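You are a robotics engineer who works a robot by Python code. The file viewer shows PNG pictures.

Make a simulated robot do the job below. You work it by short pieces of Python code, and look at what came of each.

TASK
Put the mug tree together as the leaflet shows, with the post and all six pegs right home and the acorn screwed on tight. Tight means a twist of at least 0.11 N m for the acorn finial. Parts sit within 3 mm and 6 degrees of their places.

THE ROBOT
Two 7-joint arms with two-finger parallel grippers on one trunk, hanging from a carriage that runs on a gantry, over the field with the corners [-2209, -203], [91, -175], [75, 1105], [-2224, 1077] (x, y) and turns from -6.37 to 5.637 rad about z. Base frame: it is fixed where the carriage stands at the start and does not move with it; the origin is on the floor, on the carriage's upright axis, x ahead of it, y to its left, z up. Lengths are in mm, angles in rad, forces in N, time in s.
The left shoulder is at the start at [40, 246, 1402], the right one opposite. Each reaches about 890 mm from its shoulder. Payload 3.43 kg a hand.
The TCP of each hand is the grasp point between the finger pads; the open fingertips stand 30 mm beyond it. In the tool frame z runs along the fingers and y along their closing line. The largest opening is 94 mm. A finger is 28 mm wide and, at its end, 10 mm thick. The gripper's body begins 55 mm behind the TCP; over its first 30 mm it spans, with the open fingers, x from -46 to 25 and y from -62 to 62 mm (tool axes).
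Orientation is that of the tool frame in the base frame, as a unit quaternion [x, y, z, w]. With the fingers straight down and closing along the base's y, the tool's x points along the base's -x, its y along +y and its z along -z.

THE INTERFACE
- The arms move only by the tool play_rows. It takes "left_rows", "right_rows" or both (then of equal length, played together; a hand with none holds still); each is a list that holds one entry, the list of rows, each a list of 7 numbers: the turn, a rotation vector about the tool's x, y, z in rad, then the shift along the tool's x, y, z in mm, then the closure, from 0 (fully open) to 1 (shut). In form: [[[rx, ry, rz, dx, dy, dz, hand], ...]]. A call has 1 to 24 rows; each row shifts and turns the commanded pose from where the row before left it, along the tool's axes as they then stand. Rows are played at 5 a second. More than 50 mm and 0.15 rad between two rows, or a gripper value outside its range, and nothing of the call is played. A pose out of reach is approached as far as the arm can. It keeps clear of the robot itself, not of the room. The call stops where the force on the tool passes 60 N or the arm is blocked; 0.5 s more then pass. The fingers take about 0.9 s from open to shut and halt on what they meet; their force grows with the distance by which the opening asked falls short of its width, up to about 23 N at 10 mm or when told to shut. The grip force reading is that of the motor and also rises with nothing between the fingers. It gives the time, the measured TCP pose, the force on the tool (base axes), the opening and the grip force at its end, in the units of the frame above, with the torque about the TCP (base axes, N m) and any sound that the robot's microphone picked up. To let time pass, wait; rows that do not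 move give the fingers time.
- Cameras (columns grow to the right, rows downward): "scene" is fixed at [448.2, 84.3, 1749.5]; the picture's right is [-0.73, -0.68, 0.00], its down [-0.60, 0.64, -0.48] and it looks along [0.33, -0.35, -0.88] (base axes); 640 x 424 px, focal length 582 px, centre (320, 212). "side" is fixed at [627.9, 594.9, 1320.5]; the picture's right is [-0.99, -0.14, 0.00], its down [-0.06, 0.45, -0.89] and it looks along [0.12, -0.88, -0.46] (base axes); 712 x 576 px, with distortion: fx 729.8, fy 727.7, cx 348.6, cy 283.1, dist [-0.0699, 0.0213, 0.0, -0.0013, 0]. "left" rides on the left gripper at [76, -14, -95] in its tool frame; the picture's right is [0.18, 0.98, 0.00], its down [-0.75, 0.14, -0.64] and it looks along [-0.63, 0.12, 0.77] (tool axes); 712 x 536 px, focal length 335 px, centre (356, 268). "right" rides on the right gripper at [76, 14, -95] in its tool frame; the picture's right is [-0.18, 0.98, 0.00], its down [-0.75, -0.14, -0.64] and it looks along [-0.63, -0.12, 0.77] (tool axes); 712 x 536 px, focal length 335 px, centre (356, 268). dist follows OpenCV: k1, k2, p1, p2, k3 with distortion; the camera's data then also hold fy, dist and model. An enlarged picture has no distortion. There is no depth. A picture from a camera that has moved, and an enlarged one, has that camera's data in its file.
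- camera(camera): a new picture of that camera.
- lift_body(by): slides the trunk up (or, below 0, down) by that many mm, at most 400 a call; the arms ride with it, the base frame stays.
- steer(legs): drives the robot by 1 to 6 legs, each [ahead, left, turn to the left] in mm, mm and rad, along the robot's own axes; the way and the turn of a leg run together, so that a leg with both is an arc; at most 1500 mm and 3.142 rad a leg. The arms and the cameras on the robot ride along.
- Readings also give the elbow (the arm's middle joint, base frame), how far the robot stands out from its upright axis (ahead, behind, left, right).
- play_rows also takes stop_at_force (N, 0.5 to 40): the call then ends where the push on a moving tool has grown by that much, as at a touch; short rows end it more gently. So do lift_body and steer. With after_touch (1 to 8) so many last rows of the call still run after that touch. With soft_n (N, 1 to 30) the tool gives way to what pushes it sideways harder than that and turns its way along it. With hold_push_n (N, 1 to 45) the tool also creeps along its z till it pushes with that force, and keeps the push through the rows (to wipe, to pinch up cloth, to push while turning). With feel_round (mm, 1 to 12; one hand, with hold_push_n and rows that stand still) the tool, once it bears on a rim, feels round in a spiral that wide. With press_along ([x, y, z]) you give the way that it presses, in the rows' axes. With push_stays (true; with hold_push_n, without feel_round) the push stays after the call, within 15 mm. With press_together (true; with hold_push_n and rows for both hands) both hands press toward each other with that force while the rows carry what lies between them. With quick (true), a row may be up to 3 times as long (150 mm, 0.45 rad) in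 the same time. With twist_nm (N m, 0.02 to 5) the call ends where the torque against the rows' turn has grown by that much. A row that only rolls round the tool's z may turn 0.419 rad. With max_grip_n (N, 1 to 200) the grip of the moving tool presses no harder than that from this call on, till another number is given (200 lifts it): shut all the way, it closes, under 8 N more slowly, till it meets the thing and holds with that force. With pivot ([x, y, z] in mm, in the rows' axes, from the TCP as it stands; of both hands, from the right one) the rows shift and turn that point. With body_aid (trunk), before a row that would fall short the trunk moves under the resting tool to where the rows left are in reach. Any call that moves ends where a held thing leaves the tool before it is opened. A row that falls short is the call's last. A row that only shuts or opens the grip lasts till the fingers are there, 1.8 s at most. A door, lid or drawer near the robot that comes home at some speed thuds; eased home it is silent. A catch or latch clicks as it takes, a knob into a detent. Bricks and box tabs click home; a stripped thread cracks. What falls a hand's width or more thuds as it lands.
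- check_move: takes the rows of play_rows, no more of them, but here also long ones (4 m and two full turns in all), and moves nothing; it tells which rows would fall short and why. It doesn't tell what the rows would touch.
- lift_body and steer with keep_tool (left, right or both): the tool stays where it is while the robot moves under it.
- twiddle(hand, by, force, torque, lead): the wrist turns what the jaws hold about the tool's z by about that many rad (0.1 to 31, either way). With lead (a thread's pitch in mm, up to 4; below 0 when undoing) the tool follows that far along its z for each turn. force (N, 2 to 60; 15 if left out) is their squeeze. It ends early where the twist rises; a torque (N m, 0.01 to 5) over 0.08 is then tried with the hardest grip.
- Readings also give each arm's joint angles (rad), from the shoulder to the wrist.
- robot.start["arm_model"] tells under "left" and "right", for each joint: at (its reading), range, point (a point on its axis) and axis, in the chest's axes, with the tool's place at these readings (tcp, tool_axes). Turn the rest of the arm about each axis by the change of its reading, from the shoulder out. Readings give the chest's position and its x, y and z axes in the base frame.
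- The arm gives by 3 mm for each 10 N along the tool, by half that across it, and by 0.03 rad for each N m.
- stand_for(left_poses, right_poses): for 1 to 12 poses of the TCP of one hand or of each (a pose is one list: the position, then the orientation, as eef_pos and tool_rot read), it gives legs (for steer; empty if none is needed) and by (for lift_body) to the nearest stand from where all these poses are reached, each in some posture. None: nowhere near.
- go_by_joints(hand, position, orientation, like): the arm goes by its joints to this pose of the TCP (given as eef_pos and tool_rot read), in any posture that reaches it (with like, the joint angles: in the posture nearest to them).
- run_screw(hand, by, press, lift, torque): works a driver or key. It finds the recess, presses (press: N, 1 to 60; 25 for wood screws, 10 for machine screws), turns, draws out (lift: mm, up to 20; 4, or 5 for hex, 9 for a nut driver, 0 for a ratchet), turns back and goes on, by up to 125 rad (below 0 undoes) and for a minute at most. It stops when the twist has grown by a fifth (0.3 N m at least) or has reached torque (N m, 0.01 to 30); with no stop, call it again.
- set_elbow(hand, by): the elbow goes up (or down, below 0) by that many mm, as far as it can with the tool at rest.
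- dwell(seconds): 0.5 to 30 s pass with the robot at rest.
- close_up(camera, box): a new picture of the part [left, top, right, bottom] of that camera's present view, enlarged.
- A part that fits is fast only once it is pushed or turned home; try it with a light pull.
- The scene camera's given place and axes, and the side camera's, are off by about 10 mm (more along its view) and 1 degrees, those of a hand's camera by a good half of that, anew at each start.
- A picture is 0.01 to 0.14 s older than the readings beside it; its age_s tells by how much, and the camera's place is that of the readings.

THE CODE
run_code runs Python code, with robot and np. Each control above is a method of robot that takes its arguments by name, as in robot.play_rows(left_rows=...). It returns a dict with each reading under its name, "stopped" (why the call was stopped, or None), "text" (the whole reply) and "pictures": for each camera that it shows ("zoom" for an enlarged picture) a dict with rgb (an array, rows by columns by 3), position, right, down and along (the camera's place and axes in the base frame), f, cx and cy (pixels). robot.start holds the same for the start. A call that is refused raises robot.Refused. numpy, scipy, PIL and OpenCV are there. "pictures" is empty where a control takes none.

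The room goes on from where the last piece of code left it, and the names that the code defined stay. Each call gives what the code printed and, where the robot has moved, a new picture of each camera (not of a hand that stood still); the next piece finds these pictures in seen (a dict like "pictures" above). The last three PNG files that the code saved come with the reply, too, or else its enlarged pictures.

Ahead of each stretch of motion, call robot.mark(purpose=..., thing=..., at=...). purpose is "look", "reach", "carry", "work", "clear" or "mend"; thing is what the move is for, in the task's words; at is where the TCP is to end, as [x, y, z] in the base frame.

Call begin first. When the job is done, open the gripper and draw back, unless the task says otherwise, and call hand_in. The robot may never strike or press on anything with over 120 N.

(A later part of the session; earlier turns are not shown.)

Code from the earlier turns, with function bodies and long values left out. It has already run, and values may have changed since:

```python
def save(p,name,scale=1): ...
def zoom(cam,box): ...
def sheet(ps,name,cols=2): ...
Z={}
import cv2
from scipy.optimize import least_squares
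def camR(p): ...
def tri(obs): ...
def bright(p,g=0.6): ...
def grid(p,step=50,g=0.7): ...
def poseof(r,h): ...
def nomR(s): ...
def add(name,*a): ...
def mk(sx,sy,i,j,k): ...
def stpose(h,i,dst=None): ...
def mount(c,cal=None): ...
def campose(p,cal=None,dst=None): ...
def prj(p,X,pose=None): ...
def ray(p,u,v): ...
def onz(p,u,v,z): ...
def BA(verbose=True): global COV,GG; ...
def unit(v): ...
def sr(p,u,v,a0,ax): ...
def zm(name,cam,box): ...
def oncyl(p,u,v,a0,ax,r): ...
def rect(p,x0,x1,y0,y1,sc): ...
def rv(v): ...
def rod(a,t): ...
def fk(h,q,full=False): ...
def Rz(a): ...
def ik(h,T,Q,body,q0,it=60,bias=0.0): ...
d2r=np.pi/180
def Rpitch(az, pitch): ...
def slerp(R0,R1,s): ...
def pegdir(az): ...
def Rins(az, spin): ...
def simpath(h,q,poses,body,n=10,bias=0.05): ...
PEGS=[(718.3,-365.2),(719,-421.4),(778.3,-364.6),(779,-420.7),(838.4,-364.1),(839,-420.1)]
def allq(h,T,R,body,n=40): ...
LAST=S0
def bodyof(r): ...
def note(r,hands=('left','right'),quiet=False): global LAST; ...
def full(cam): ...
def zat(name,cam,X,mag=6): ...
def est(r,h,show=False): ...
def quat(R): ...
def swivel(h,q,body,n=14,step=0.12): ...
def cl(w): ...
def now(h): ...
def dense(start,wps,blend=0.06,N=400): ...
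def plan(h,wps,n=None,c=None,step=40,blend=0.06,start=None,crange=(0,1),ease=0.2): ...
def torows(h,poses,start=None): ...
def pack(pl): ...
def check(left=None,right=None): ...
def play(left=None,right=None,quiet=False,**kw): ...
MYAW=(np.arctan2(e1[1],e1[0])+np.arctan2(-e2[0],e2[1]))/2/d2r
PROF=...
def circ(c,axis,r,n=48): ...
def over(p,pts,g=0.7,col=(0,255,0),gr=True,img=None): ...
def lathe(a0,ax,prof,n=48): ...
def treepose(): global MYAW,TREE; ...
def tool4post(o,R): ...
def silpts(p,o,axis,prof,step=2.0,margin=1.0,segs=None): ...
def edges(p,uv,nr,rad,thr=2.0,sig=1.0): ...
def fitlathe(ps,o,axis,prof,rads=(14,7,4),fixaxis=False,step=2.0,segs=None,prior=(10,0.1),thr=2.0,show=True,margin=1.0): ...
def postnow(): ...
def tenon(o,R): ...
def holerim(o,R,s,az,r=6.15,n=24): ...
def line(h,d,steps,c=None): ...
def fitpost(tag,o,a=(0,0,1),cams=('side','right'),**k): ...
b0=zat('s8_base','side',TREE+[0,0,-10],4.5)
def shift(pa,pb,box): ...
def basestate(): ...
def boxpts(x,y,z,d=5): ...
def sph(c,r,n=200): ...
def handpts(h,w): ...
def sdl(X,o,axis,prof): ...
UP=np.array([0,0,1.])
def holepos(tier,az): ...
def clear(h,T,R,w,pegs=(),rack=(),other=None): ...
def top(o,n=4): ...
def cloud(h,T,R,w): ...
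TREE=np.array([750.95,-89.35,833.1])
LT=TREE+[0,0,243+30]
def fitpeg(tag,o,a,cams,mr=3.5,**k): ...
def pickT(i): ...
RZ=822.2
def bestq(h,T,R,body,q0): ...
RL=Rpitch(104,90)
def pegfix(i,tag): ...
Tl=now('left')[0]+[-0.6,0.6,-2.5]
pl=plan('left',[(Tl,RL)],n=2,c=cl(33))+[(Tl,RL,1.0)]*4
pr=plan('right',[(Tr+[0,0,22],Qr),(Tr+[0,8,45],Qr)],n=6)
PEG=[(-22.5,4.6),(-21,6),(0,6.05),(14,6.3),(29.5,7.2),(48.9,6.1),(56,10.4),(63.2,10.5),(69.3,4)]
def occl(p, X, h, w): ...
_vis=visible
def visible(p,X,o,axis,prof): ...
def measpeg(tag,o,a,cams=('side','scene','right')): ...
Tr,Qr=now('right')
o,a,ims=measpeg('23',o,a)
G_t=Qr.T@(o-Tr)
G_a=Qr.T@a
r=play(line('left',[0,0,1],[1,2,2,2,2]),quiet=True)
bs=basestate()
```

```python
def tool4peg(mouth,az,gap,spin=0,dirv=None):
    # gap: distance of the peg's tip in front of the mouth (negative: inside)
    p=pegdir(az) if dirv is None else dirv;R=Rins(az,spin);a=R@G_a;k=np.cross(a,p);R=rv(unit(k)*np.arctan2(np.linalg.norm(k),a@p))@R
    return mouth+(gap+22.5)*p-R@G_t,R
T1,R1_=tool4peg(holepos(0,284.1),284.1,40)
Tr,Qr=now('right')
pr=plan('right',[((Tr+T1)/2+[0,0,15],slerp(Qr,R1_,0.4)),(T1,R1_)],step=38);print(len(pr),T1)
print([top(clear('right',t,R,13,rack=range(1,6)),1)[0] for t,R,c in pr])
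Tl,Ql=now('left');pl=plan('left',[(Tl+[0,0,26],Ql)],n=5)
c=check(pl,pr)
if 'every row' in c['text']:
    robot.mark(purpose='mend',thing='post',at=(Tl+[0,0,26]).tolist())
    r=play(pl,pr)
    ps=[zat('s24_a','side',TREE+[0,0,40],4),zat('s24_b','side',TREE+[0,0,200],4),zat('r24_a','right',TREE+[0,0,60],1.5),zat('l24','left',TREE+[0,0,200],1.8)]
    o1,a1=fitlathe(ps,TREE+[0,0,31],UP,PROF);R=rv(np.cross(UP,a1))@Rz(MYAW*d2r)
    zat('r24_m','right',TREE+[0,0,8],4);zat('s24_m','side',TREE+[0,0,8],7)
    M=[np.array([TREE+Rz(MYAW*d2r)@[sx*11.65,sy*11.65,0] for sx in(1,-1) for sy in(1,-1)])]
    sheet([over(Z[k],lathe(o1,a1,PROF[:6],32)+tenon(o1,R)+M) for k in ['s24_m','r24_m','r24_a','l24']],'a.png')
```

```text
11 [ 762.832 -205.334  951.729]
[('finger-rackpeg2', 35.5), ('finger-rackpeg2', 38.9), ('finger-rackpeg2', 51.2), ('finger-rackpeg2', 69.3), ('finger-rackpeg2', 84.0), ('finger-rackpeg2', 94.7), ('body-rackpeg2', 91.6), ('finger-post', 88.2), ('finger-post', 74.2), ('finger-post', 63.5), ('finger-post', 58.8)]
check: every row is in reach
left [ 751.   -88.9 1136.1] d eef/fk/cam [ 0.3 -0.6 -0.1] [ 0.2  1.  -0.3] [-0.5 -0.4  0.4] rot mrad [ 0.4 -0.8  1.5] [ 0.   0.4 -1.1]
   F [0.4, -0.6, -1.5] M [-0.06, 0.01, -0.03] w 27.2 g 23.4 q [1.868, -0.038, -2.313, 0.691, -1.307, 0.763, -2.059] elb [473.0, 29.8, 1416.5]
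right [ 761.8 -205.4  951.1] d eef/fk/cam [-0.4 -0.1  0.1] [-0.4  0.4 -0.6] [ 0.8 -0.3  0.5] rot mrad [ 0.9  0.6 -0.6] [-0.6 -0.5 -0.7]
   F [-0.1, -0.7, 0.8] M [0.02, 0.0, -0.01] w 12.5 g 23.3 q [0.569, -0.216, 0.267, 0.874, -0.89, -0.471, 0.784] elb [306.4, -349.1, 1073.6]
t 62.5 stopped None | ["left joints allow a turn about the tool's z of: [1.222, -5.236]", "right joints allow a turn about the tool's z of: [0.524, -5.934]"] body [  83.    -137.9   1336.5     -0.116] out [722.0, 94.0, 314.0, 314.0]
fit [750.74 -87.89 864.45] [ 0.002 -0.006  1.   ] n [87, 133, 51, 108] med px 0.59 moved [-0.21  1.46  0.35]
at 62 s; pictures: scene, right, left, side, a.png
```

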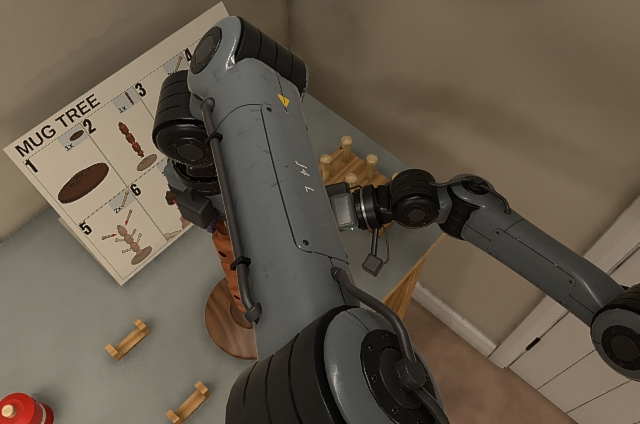

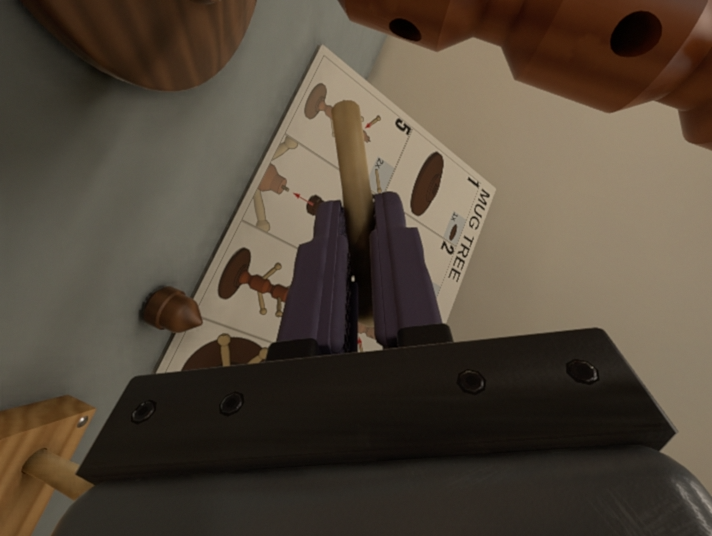

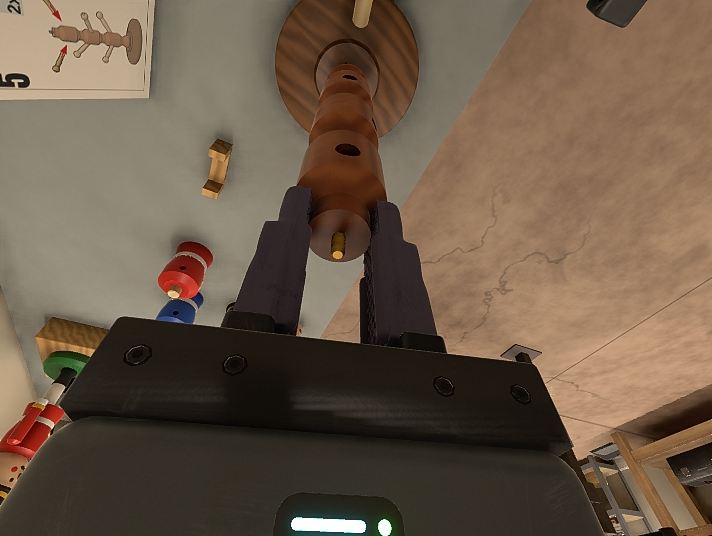

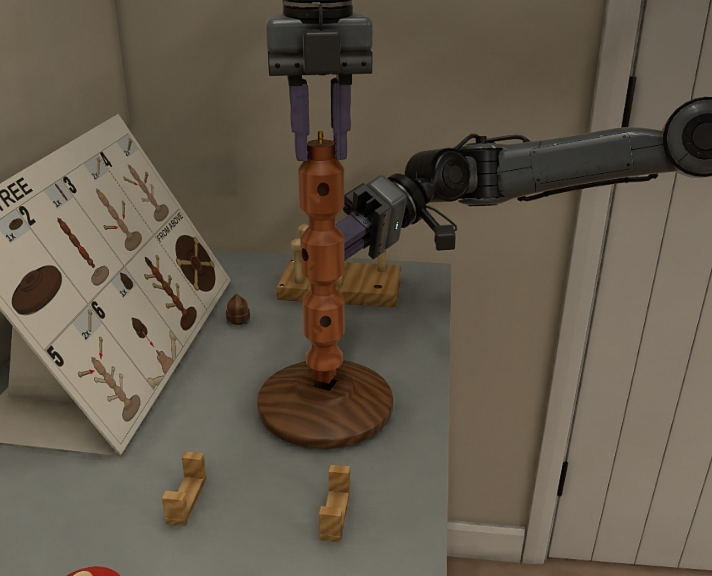

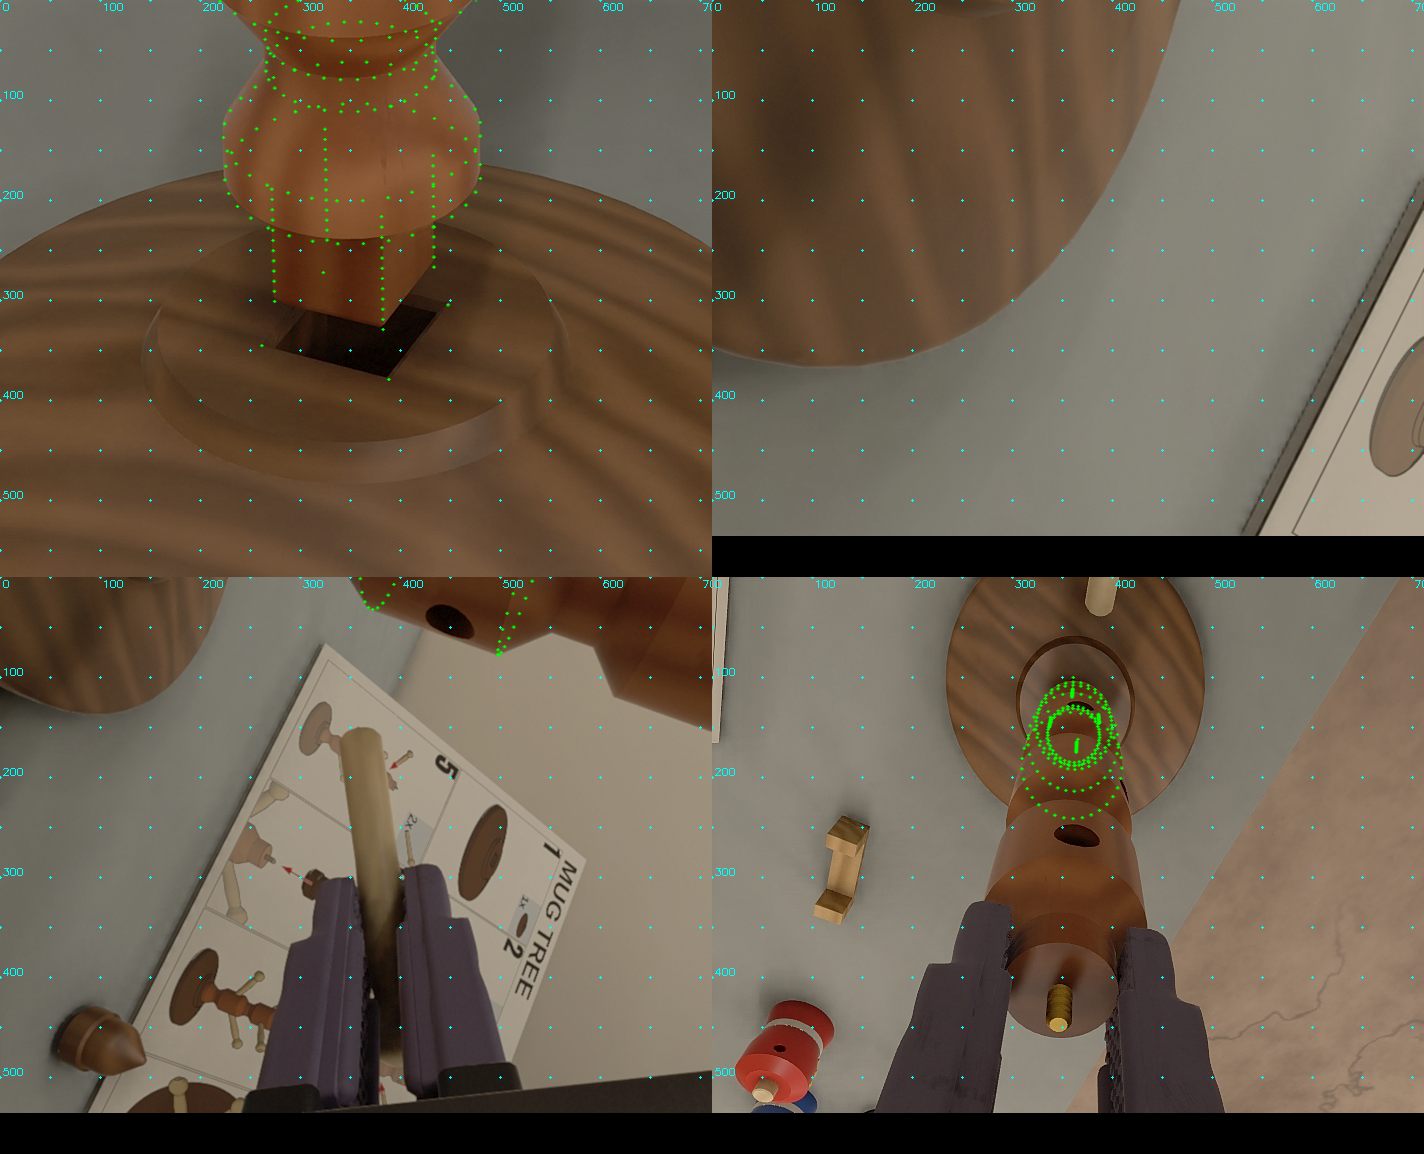

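```python
robot.mark(purpose='work',thing='post',at=LT.tolist())
Tl,Ql=now('left')
r=play([(Tl+[0,-0.4,-s],Ql,1.0) for s in [3,6,9,12,15,17,19,19,19,19]],quiet=True,stop_at_force=12);print(r.get('left_mean force'),r['left_moment'],basestate(),now('left')[0])
if r['stopped'] is None:
    r=play(line('left',[0,0,-1],[3,6,8,9.5,9.5,9.5,9.5]),quiet=True,stop_at_force=12);print(r.get('left_mean force'),r['left_moment'],basestate(),now('left')[0])
sheet([grid(b0),grid(Z['s_b'])],'a.png')
```

```text
t 64.6 stopped None | ["left joints allow a turn about the tool's z of: [1.222, -5.236]"] body [  83.3   -137.9   1336.5     -0.116] out [722.0, 94.0, 315.0, 314.0]
[0.13, 0.01, -1.8] [0.02, -0.03, -0.04] ((np.float32(1.89), np.float32(-0.16), 0.93), (np.float32(2.23), np.float32(-40.98), 0.62)) [ 750.992  -89.676 1116.41 ]
t 66.2 stopped None | ["left joints allow a turn about the tool's z of: [1.222, -5.236]"] body [  83.3   -137.9   1336.5     -0.116] out [722.0, 94.0, 315.0, 314.0]
[0.15, -0.07, -2.23] [-0.03, -0.03, 0.02] ((np.float32(1.91), np.float32(-0.15), 0.93), (np.float32(3.17), np.float32(-9.34), 0.63)) [ 751.074  -90.14  1107.009]
at 66 s; pictures: scene, left, side, a.png
```

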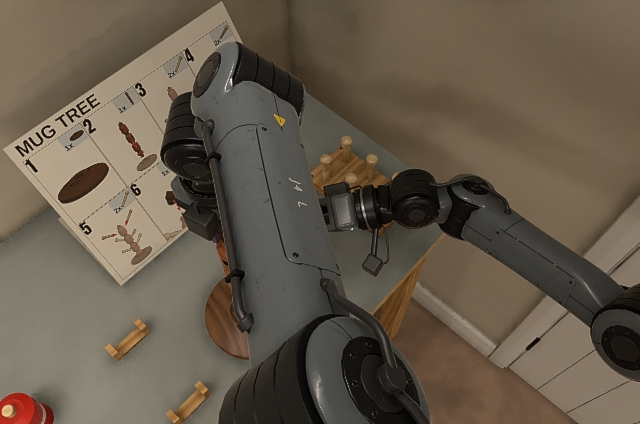

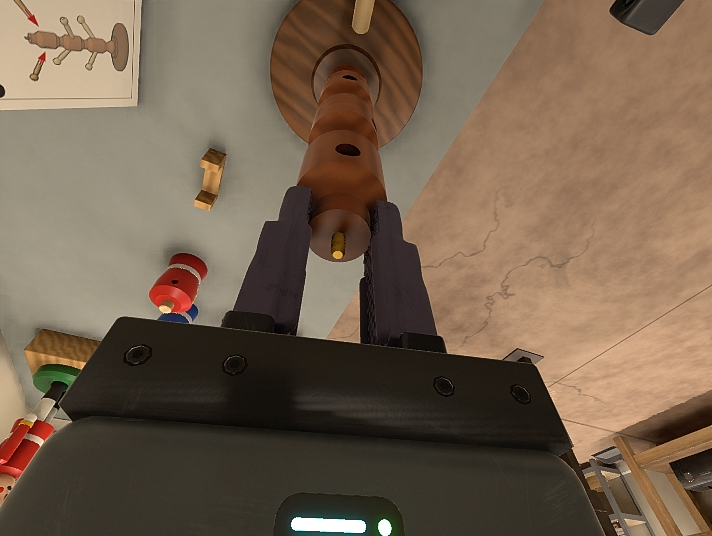

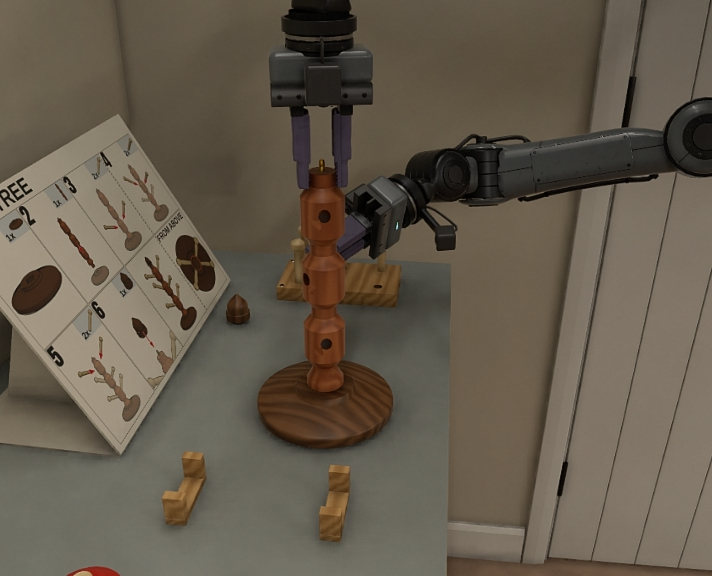

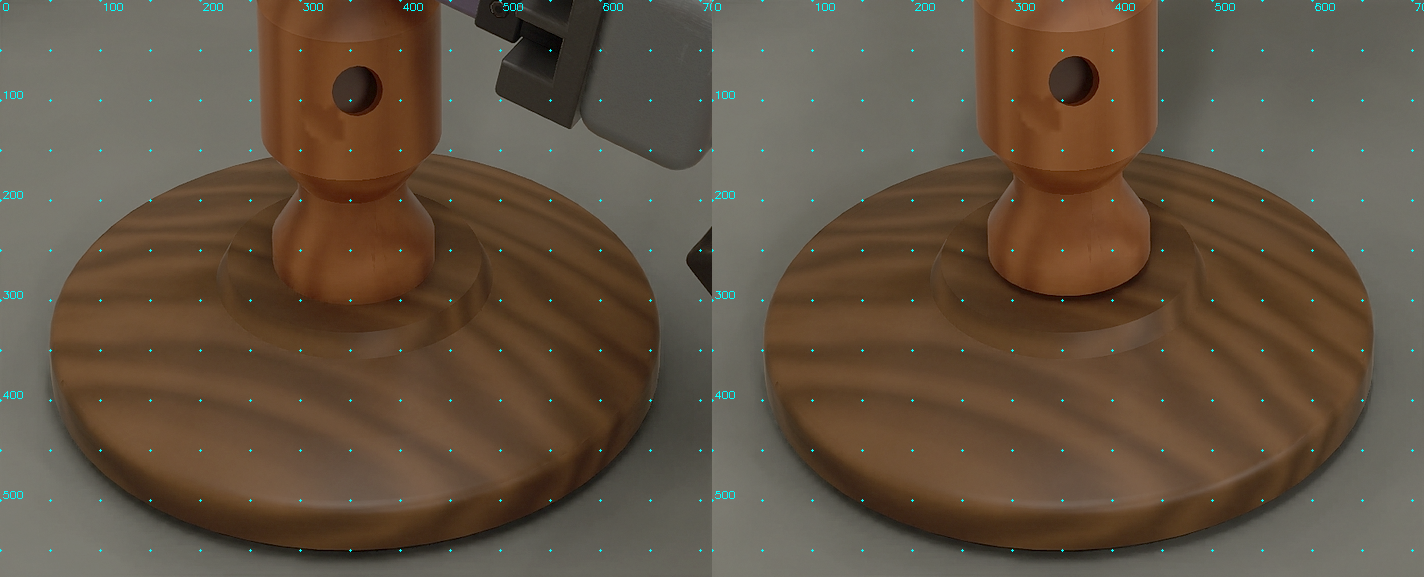

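```python
r=play(line('left',[0,0,-1],[2,3,5,9,13,15,15,15,15]),quiet=True);print('press',r['left_mean force'],basestate(),r['text'].count('click'))
r=play(line('left',[0,0,1],[5,9,11,12,12.5,13,13,13,13,13]),quiet=True);print('pull',r['left_mean force'],basestate())
sheet([grid(b0),grid(Z['s_b'])],'a.png')
```

```text
t 68.1 stopped None | ["left joints allow a turn about the tool's z of: [1.222, -5.236]"] body [  85.    -137.4   1338.2     -0.116] out [725.0, 94.0, 315.0, 314.0]
press [-2.64, -0.06, 21.81] ((np.float32(1.8), np.float32(-0.14), 0.93), (np.float32(1.98), np.float32(-0.98), 0.64)) 0
t 70.2 stopped None | ["left joints allow a turn about the tool's z of: [1.222, -5.236]"] body [  82.7   -138.7   1337.2     -0.116] out [722.0, 94.0, 315.0, 314.0]
pull [0.25, -0.15, -1.88] ((np.float32(1.81), np.float32(-0.16), 0.93), (np.float32(3.15), np.float32(-7.61), 0.64))
at 70 s; pictures: scene, side, a.png
```

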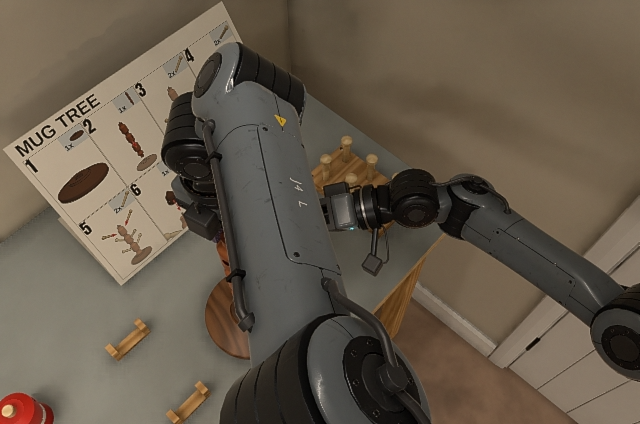

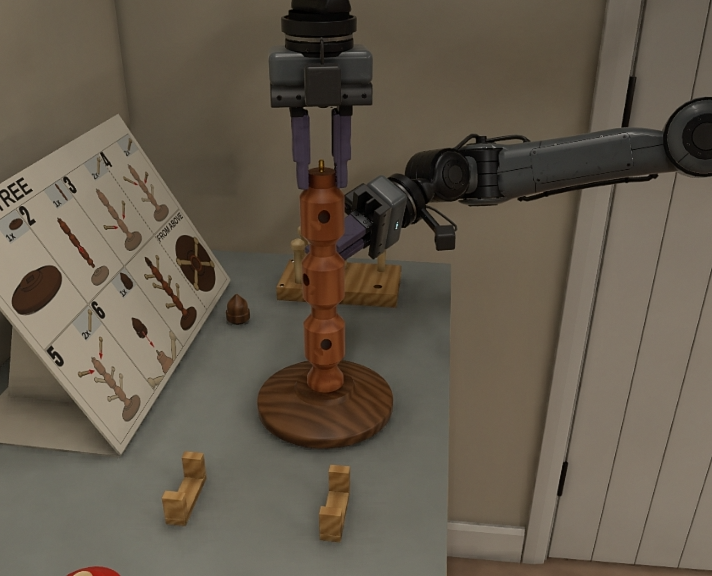

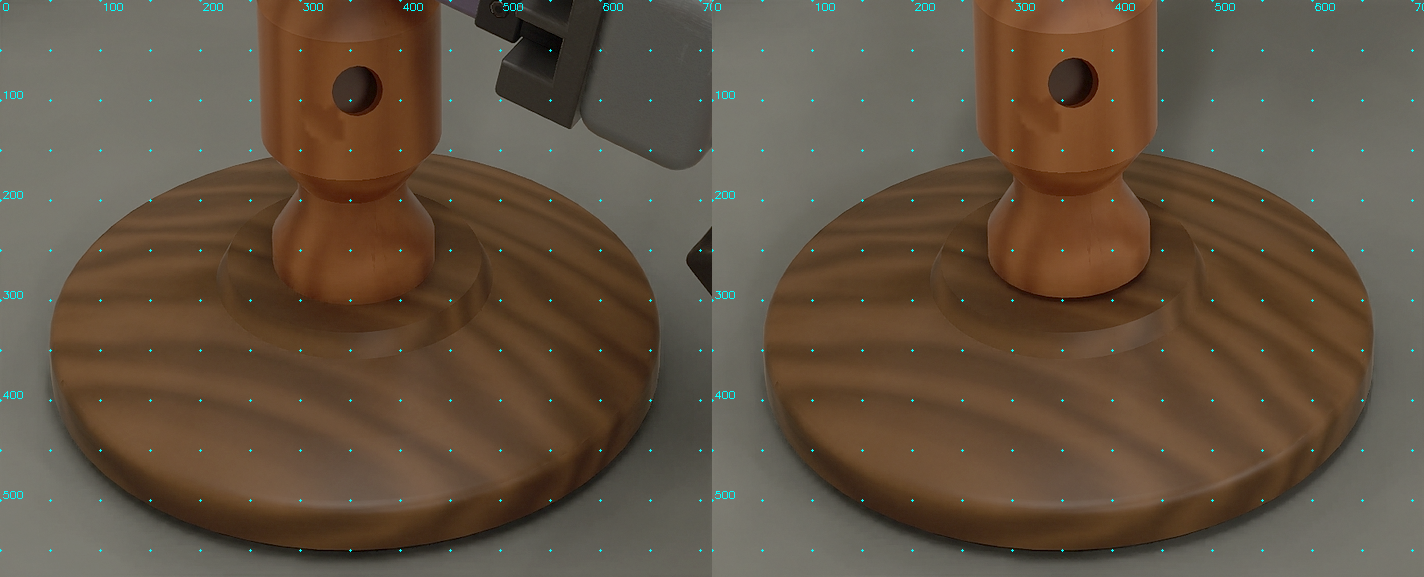

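```python
T1,R1_=tool4peg(holepos(0,284.1),284.1,9)
robot.mark(purpose='carry',thing='peg',at=T1.tolist())
r=play(line('left',[0,0,-1],[2,4,5.5,6.5]),plan('right',[(T1,R1_)],n=5))
print(basestate())
def fithole(ps,o,axis,tier,az,rads=(14,7,4)):
    # fits azimuth and height of the hole's rim on the given post
    R=rv(np.cross(UP,axis));x=np.array([az,0.,6.15]);n=48
    f=lambda x:holerim(o,R,52+75*tier+x[1],x[0],x[2],n)
    for rad in rads:
        D=[]
        for p in ps:
            X=f(x);uv=prj(p,X);t=np.roll(uv,-1,0)-np.roll(uv,1,0);t/=np.linalg.norm(t,axis=1)[:,None];nr=np.c_[-t[:,1],t[:,0]]
            E,ok=edges(p,uv,nr,rad,1.0);N=X-o;N-=np.outer(N@axis,axis);V=campose(p)[0]-X
            ok&=((N*V).sum(1)/23/np.linalg.norm(V,axis=1)>0.08);D.append((p,E,nr,ok))
        s=least_squares(lambda x:np.concatenate([((prj(p,f(x))-E)*nr).sum(1)[ok] for p,E,nr,ok in D]+[[(x[0]-az)/3,x[1]/2,(x[2]-6.15)/0.05]]),x,loss='cauchy',f_scale=max(1,rad/5));x=s.x
    print('hole az,ds,r',np.round(x,2),'n',[int(d[3].sum()) for d in D],'med %.2f'%np.median(np.abs(s.fun)))
    return x,o+R@(np.array([0,0,52+75*tier+x[1]])+26.56*pegdir(x[0])),R@pegdir(x[0]),f(x)
def pegnow():
    T,Q=now('right');return T+Q@G_t,Q@G_a
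H=holepos(0,284.1)
pw=zat('r25_w','right',H+[0,0,25],1.4);ph=zat('r25_h','right',H+12*pegdir(284),4);lh=zat('l25_h','left',H+12*pegdir(284),6);lw=zat('l25_w','left',TREE+[0,0,200],1.8)
ps=[zat('s25_a','side',TREE+[0,0,50],4),zat('s25_b','side',TREE+[0,0,190],4)]
oA,aA=fitlathe(ps+[pw,lw],TREE,UP,PROF)
oR,aR=fitlathe([pw,ph],oA,aA,PROF,fixaxis=True,prior=(0.3,0.1),step=1)
oL,aL=fitlathe([lw,lh],oA,aA,PROF,fixaxis=True,prior=(0.3,0.1),step=1)
xR,HR,dR,rimR=fithole([ph],oR,aR,0,284.1);xL,HL,dL,rimL=fithole([lh],oL,aL,0,284.1);xS=fithole([ps[0]],oA,aA,0,104.1)
o,a=pegnow()
print('peg in right cam');o2,a2=fitlathe([ph],o,a,PEG,rads=(8,5,3),step=1,margin=0.4,fixaxis=True,prior=(0.2,0.1))
print('peg in left cam');o3,a3=fitlathe([lh],o,a,PEG,rads=(12,6,3),step=1,margin=0.4,prior=(0.3,0.005))
def rel(tip,H,d):
    lat=unit(np.cross(UP,d));up=np.cross(d,lat);e=tip-H;return np.round([e@d,e@lat,e@up],2)
print('gap,lat,up: right',rel(o2-22.5*a2,HR,dR),'left',rel(o3-22.5*a3,HL,dL),'angle',rel(a3,0,dL))
sheet([over(ph,lathe(o2,a2,PEG[:4],24)+[rimR]+lathe(oR,aR,PROF)),over(lh,lathe(o3,a3,PEG[:4],24)+[rimL]),over(pw,lathe(oR,aR,PROF)),grid(ph)],'a.png')
```

```text
left [ 751.5  -89.3 1105.9] d eef/fk/cam [0.5 0.1 0.6] [-0.1 -0.7 -0.1] [-0.5  0.6 -0.5] rot mrad [ 0.3  0.2 -0.5] [-0.1 -0.5 -0.7]
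   F [-0.9, 0.2, 10.0] M [-0.04, 0.08, -0.03] w 27.2 g 22.8 q [1.82, -0.019, -2.285, 0.719, -1.262, 0.7, -2.023] elb [480.6, 32.7, 1400.4]
right [ 759.4 -178.9  936.3] d eef/fk/cam [-0.4  0.5 -1. ] [ 0.  -0.8  1.4] [ 0.4  0.2 -0.5] rot mrad [ 0.  -1.7 -0.1] [-0.3  1.6  0.6]
   F [0.5, 0.6, -0.4] M [0.0, -0.01, 0.01] w 12.5 g 23.2 q [0.56, -0.244, 0.239, 0.833, -0.833, -0.44, 0.738] elb [303.1, -335.5, 1074.4]
t 71.6 stopped None | ["left joints allow a turn about the tool's z of: [1.222, -5.236]", "right joints allow a turn about the tool's z of: [0.349, -5.934]"] body [  84.2   -138.2   1338.1     -0.116] out [723.0, 94.0, 316.0, 315.0]
((np.float32(1.82), np.float32(-0.17), 0.93), (np.float32(2.54), np.float32(-0.28), 0.66))
fit [750.71 -88.99 833.05] [ 0.003 -0.002  1.   ] n [118, 108, 112, 108] med px 0.65 moved [-0.24  0.36 -0.05]
fit [751.46 -88.5  833.6 ] [ 0.003 -0.002  1.   ] n [225, 63] med px 0.40 moved [0.75 0.49 0.55]
fit [750.55 -88.44 833.05] [ 0.003 -0.002  1.   ] n [218, 62] med px 0.61 moved [-0.16  0.54  0.  ]
hole az,ds,r [285.29   0.09   6.2 ] n [48] med 0.25
hole az,ds,r [284.75  -2.15   6.2 ] n [48] med 0.15
hole az,ds,r [104.69   0.22   6.16] n [48] med 0.06
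peg in right cam
fit [ 766.59 -137.75  913.91] [ 0.21 -0.84  0.5 ] n [51] med px 0.41 moved [ 0.25  0.04 -0.21]
peg in left cam
fit [ 765.68 -138.22  914.13] [ 0.209 -0.841  0.5  ] n [61] med px 0.23 moved [-0.66 -0.42  0.01]
gap,lat,up: right [ 9.55  1.88 -1.17] left [11.47  2.08  1.21] angle [ 1.   -0.01  0.  ]
at 72 s; pictures: scene, right, side, a.png
```

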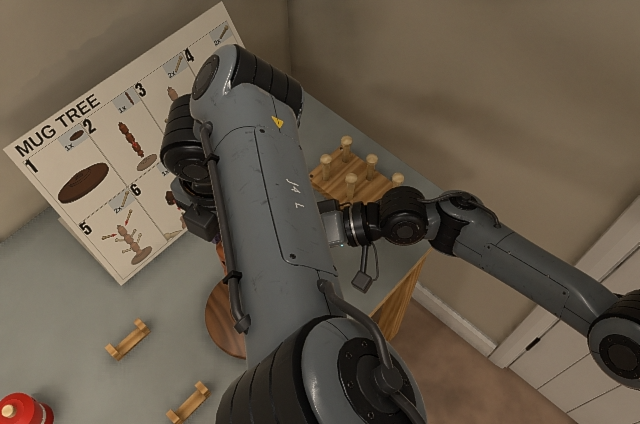

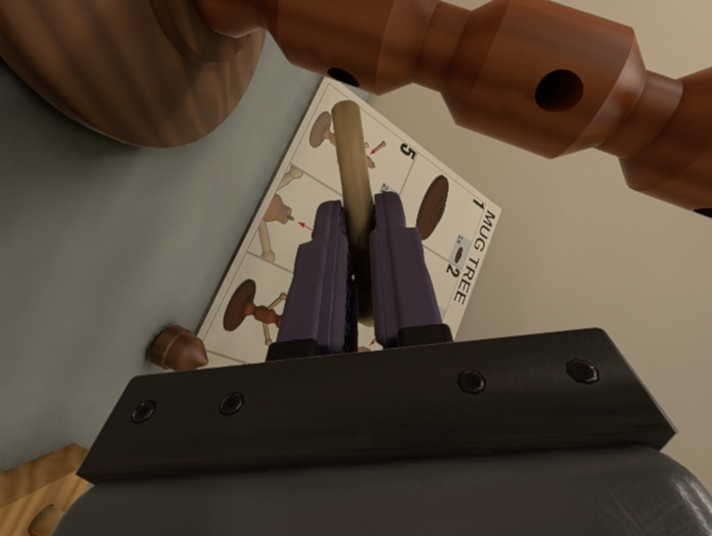

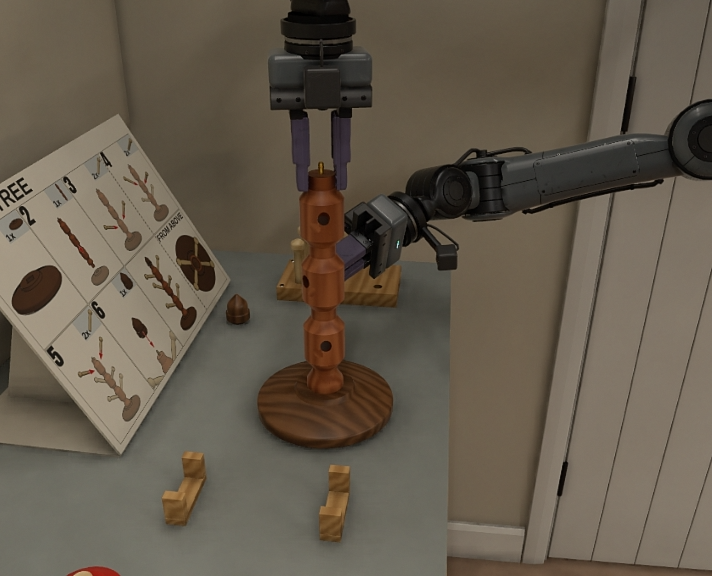

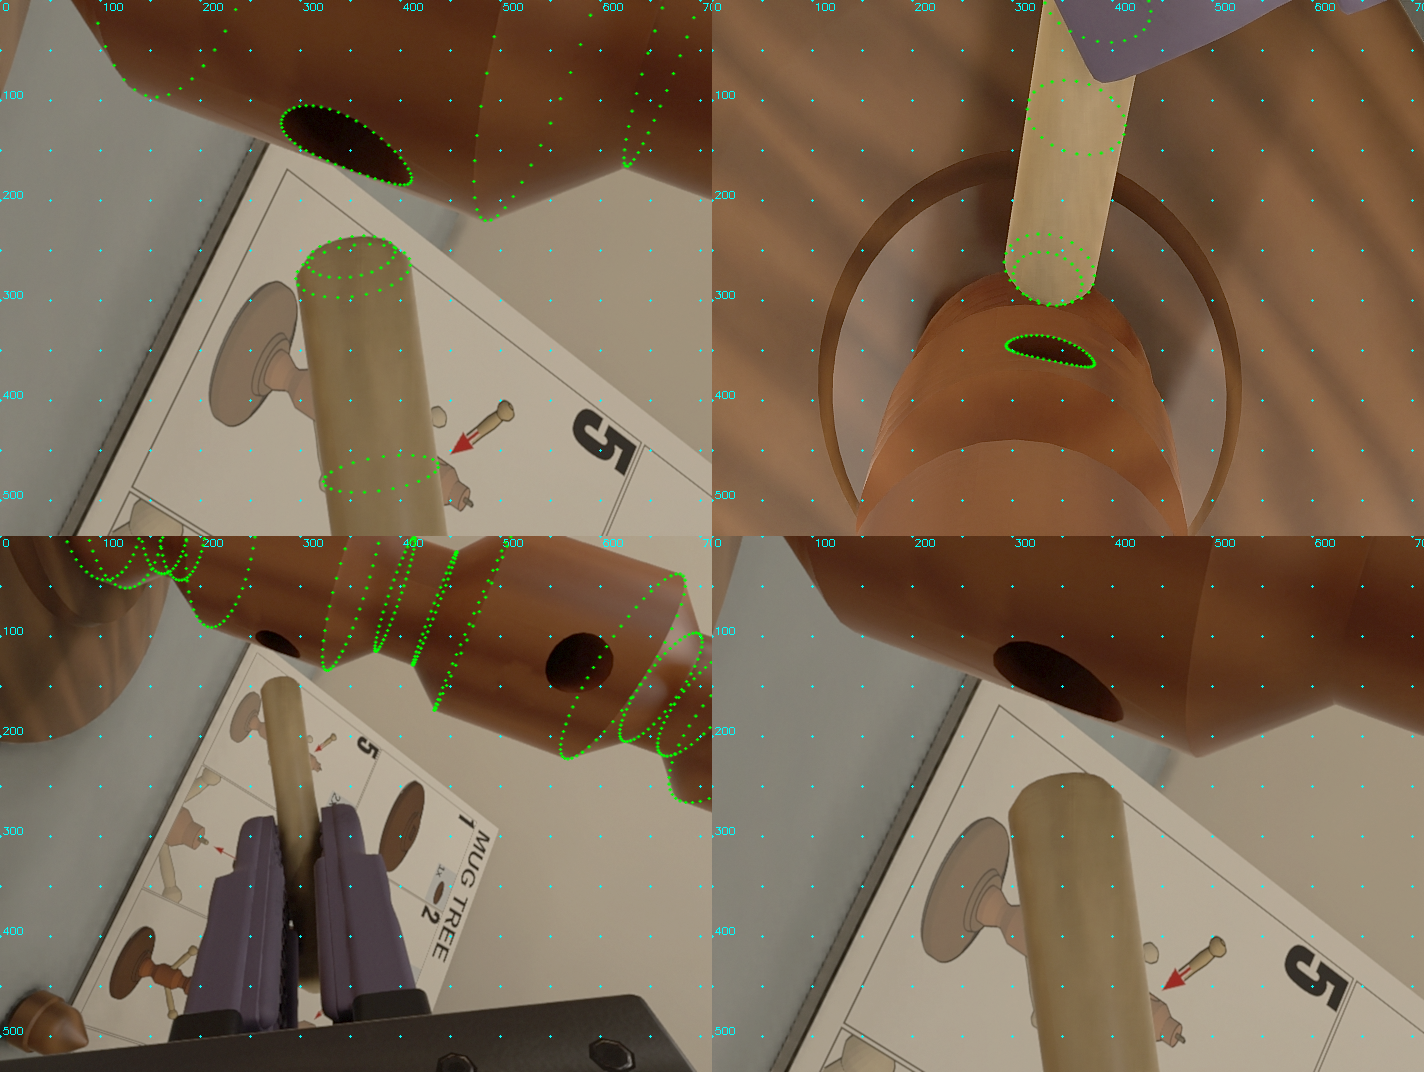

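```python
def rot2(a,b):
    k=np.cross(a,b);n=np.linalg.norm(k);return np.eye(3) if n<1e-9 else rv(k/n*np.arctan2(n,a@b))
def insposes(tip,a,H,d,gaps):
    T,Q=now('right');tt=Q.T@(tip-T);Qn=rot2(a,d)@Q
    return [(H+g*d-Qn@tt,Qn,1.0) for g in gaps]
d=rv(np.cross(UP,aA))@pegdir(284.75);lat=unit(np.cross(UP,d))
tip=o2-22.5*a2+0.1*lat
pr=insposes(tip,a2,HR,d,[7.5,5.5,3.5,1.5,-1,-4,-7,-10,-13,-15,-17,-18.5,-20,-21,-22,-23,-24])
robot.mark(purpose='work',thing='peg',at=pr[-5][0].tolist())
r=play(right=pr,stop_at_force=8)
o,a=pegnow();print(rel(o-22.5*a,HR,d))
ph=zat('r26_h','right',H+12*pegdir(284),4);lh=zat('l26_h','left',H+12*pegdir(284),6)
sheet([over(ph,lathe(o,a,PEG[:4],24)),over(lh,lathe(o,a,PEG[:4],24))],'a.png')
```

```text
left [ 751.3  -89.7 1105.8] d eef/fk/cam [0.9 0.3 0.7] [-0.9 -1.1 -0.3] [ 0.   0.8 -0.4] rot mrad [-0.6  0.2 -0. ] [ 0.5 -0.9 -0.9]
   F [-0.9, 2.6, 8.6] M [0.07, 0.09, -0.04] w 27.2 g 23.0 q [1.82, -0.019, -2.286, 0.717, -1.264, 0.702, -2.025] elb [480.6, 32.7, 1400.4]
right [ 750.3 -155.2  922.6] d eef/fk/cam [-0.5 -0.5  0.1] [-0.7 -0.3  0.5] [ 1.2  0.7 -0.6] rot mrad [0.1 1.  0.1] [-0.2 -1.7  1. ]
   F [0.9, -5.4, 2.2] M [-0.07, -0.01, -0.08] w 12.5 g 22.7 q [0.543, -0.244, 0.15, 0.805, -0.789, -0.37, 0.754] elb [301.0, -334.6, 1069.1]
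t 75.3 stopped None | ["right joints allow a turn about the tool's z of: [0.175, -6.109]"] body [  83.    -139.4   1337.4     -0.116] out [723.0, 94.0, 315.0, 316.0]
[-19.25  -1.61  -0.02]
at 75 s; pictures: scene, right, side, a.png
```

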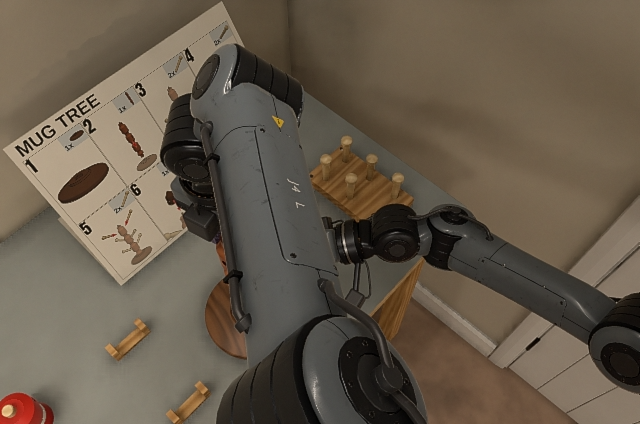

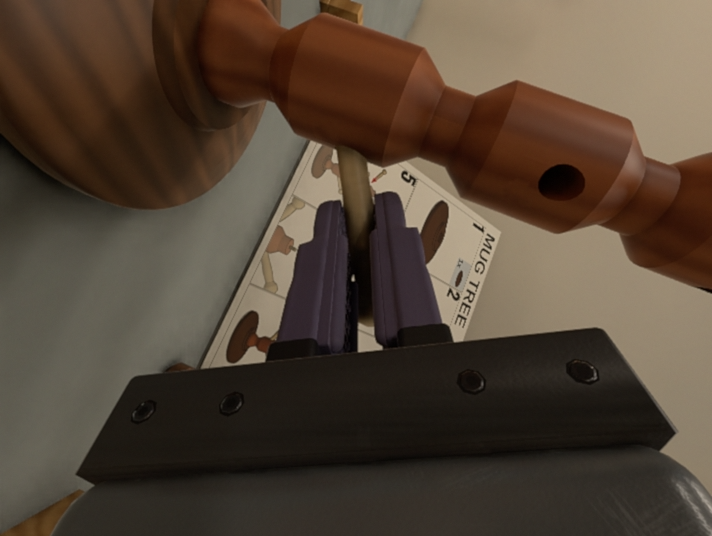

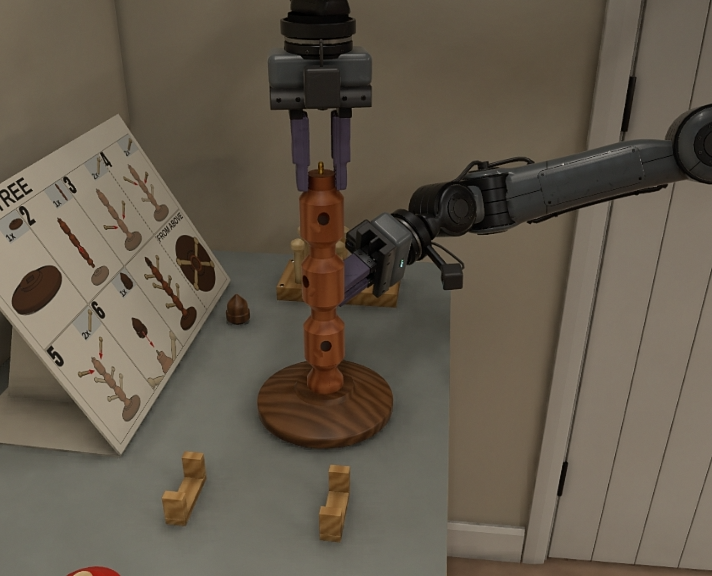

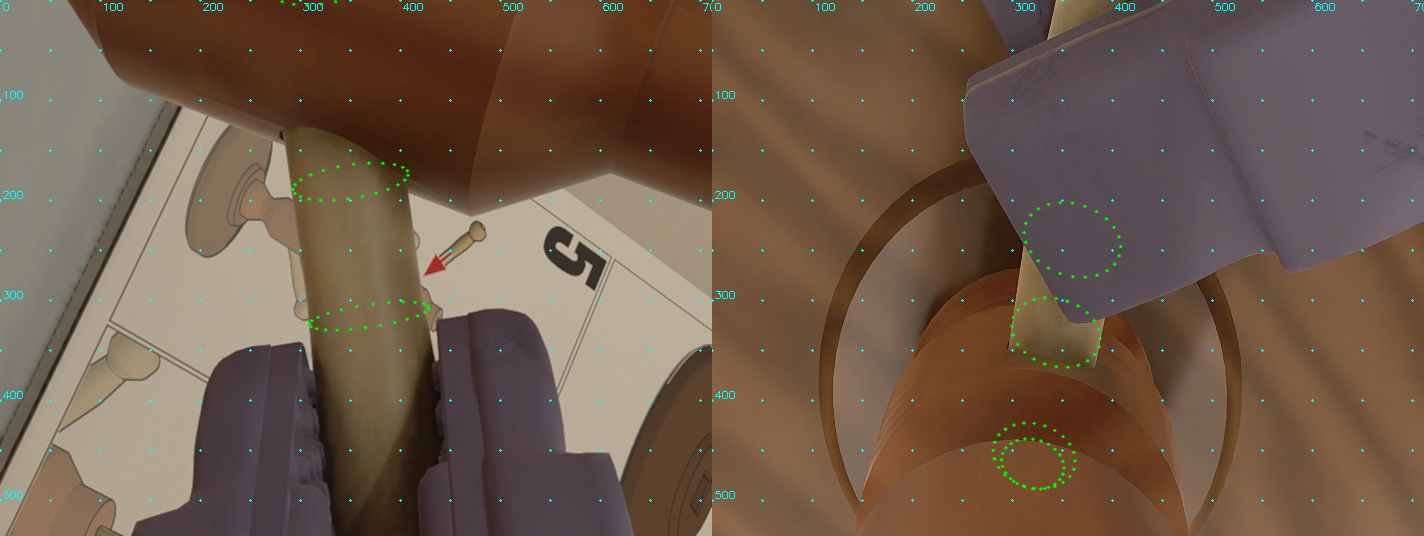

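```python
def depth(tag,tier,az,oA,aA):
    H=oA+[0,0,52+75*tier]+26.56*pegdir(az);pw=zat('r%s_w'%tag,'right',H+[0,0,25 if tier<2 else -25],1.4)
    oR,aR=fitlathe([pw],oA,aA,PROF,prior=(1,0.005),step=1,show=False);R=rot2(UP,aR);Hh=oR+R@([0,0,52+75*tier]+26.56*pegdir(az));o,a=pegnow()
    return rel(o-22.5*a,Hh,R@pegdir(az))
def fax(r,d): return round(float(np.array(r.get('right_mean force',r['right_ft_force']))@d),2)
print(depth('27',0,284.75,oA,aA))
r=play(right=line('right',-d,[2,4,6,6,6,6]),quiet=True);print('press',fax(r,d),r['right_mean force'],r['left_mean force'],depth('27',0,284.75,oA,aA),basestate())
r=play(right=line('right',d,[4,8,10,11,11,11,11]),quiet=True);print('pull',fax(r,d),r['right_mean force'],r['left_mean force'],depth('28',0,284.75,oA,aA),basestate())
sheet([grid(Z['r27_w']),grid(Z['r28_w'])],'a.png')
```

```text
[-20.    -0.43   0.6 ]
t 76.6 stopped None | ["right joints allow a turn about the tool's z of: [0.175, -6.109]"] body [  83.4   -139.8   1337.3     -0.116] out [723.0, 94.0, 315.0, 317.0]
press 12.47 [1.55, -10.54, 6.6] [-1.65, 3.2, 8.81] [-20.14   0.98   0.27] ((np.float32(1.8), np.float32(-0.09), 0.93), (np.float32(2.05), np.float32(-0.41), 0.7))
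t 78.7 stopped None | ["right joints allow a turn about the tool's z of: [0.175, -5.934]"] body [  84.7   -137.1   1336.3     -0.116] out [723.0, 94.0, 316.0, 315.0]
pull -0.6 [1.02, 0.55, -0.74] [-0.84, 0.5, 8.86] [-18.36  -0.28   0.65] ((np.float32(1.83), np.float32(-0.08), 0.93), (np.float32(2.36), np.float32(-0.13), 0.7))
at 79 s; pictures: scene, side, a.png
```

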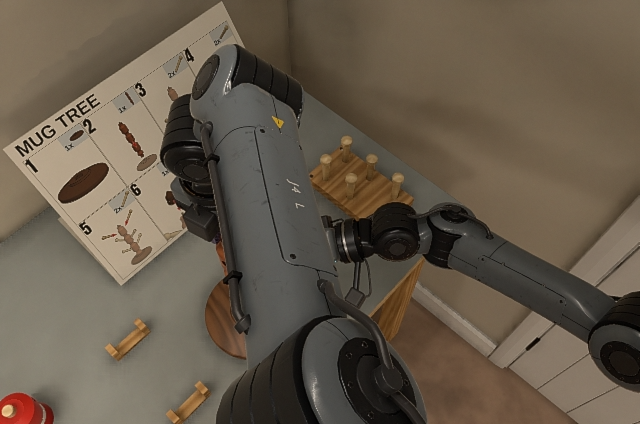

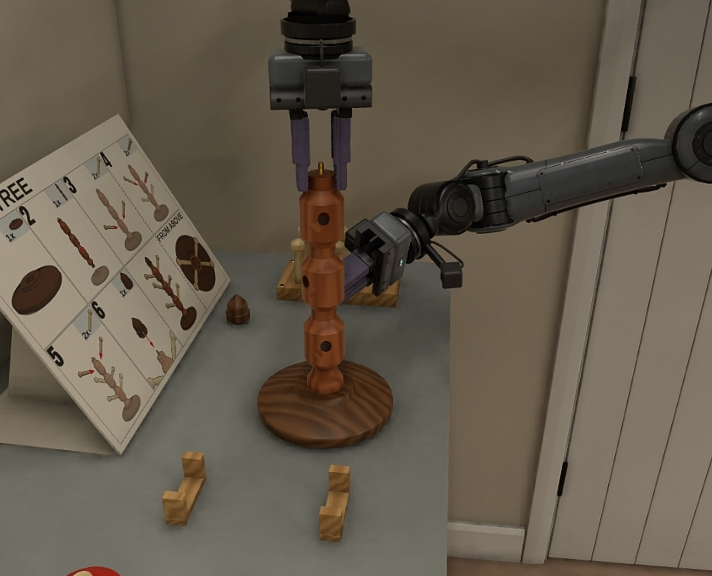

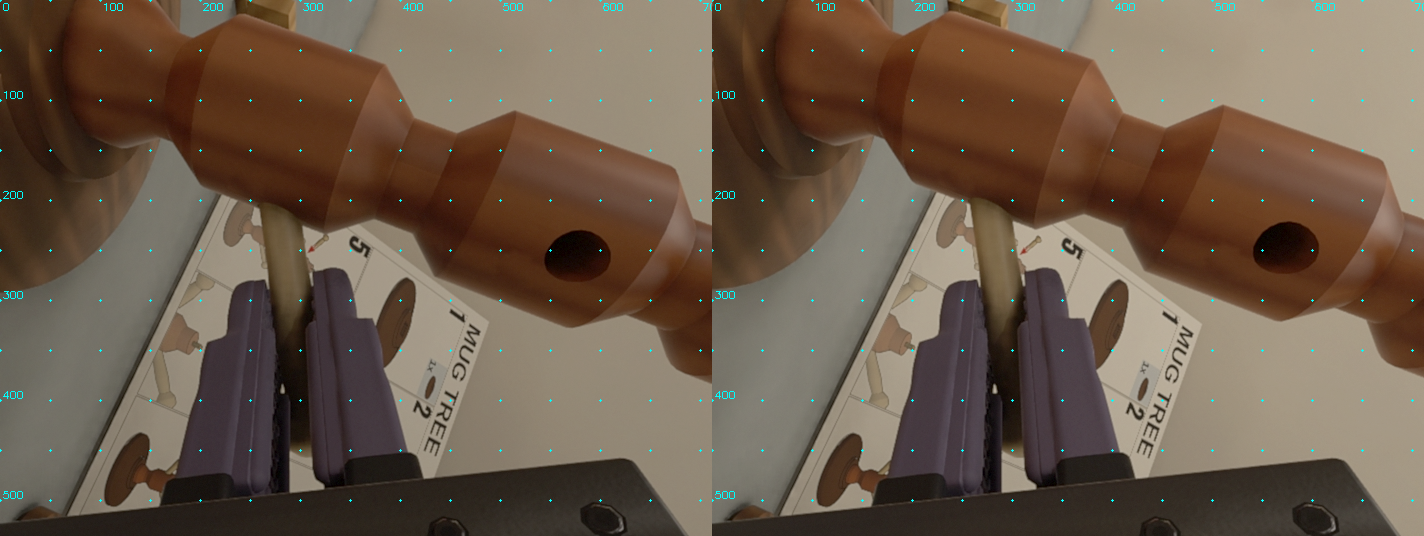

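```python
b=bodyof(LAST)
for tier,azs in [(0,[285,295,305]),(1,[225,235,245,290]),(2,[225,235,245,290])]:
    print(tier,[(az,)+tuple(map(str,bestq('right',*tool4peg(holepos(tier,az),az,-20),b,LAST['right_joint angles']))) for az in azs])
T,Q=now('right')
pr=line('right',-d,[2,4,4])+[(T-3*d,Q,cl(30))]*2
r=play(right=pr,quiet=True);print(r['right_grip_width'],r['right_ft_force'])
Hh=oA+rot2(UP,aA)@([0,0,52]+26.56*pegdir(284.75))
def homepeg(oA,aA,tier,az):
    R=rot2(UP,aA);d=R@pegdir(az);return oA+R@[0,0,52+75*tier]+(26.56+2.5)*d,d
def verify(tag,tier,az,oA,aA):
    o,d=homepeg(oA,aA,tier,az);pw=zat('r%s_w'%tag,'right',o+[0,0,25 if tier<2 else -25],1.4);pk=zat('r%s_k'%tag,'right',o+35*d,2.4)
    oR,aR=fitlathe([pw],oA,aA,PROF,prior=(0.3,0.003),step=1,show=False);o,d=homepeg(oR,aR,tier,az)
    o2,a2=fitlathe([pk],o,d,PEG,segs=range(2,8),rads=(16,8,4),step=0.7,margin=0.5,prior=(0.5,0.02),show=False);print('peg vs home (out,lat,up)',rel(o2,o,d),'angle',rel(a2,0,d)[1:],'n',fitlathe.D[0][3].sum())
    return over(pk,lathe(o,d,PEG[2:],24))
sheet([verify('29',0,284.75,oA,aA)],'a.png',cols=1)
```

```text
0 [(285, '0.651', '[ 0.95  0.25 -1.56  0.96  0.06  0.19  2.22]'), (295, '0.554', '[ 1.01  0.15 -1.59  0.71 -0.02  0.48  2.21]'), (305, 'None', '[ 1.01 -0.3   1.43  0.22  0.   -1.08 -0.89]')]
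1 [(225, '0.404', '[ 1.13  0.   -1.94  1.29  0.53 -1.39  2.6 ]'), (235, '0.518', '[ 1.08  0.12 -1.88  1.37  0.62 -1.17  2.39]'), (245, '0.632', '[ 1.    0.23 -1.72  1.43  0.54 -0.91  2.26]'), (290, '0.738', '[ 1.08  0.34 -1.53  1.12 -0.07  0.18  2.26]')]
2 [(225, '0.213', '[ 0.63 -0.19 -1.19  1.3   1.25 -0.84  1.16]'), (235, '0.583', '[ 1.18  0.18 -1.78  1.55  0.48 -1.28  2.42]'), (245, '0.691', '[ 1.09  0.29 -1.64  1.6   0.39 -1.04  2.31]'), (290, '0.796', '[ 1.07  0.39 -1.3   1.28 -0.3   0.07  2.21]')]
t 80.2 stopped None | ["right joints allow a turn about the tool's z of: [0.175, -5.934]"] body [  84.5   -137.2   1336.3     -0.116] out [723.0, 94.0, 316.0, 316.0]
30.6 [0.3, 0.5, 0.4]
peg vs home (out,lat,up) [-1.2   1.45 -1.1 ] angle [-0.15 -0.  ] n 113
at 80 s; pictures: scene, right, side, a.png
```

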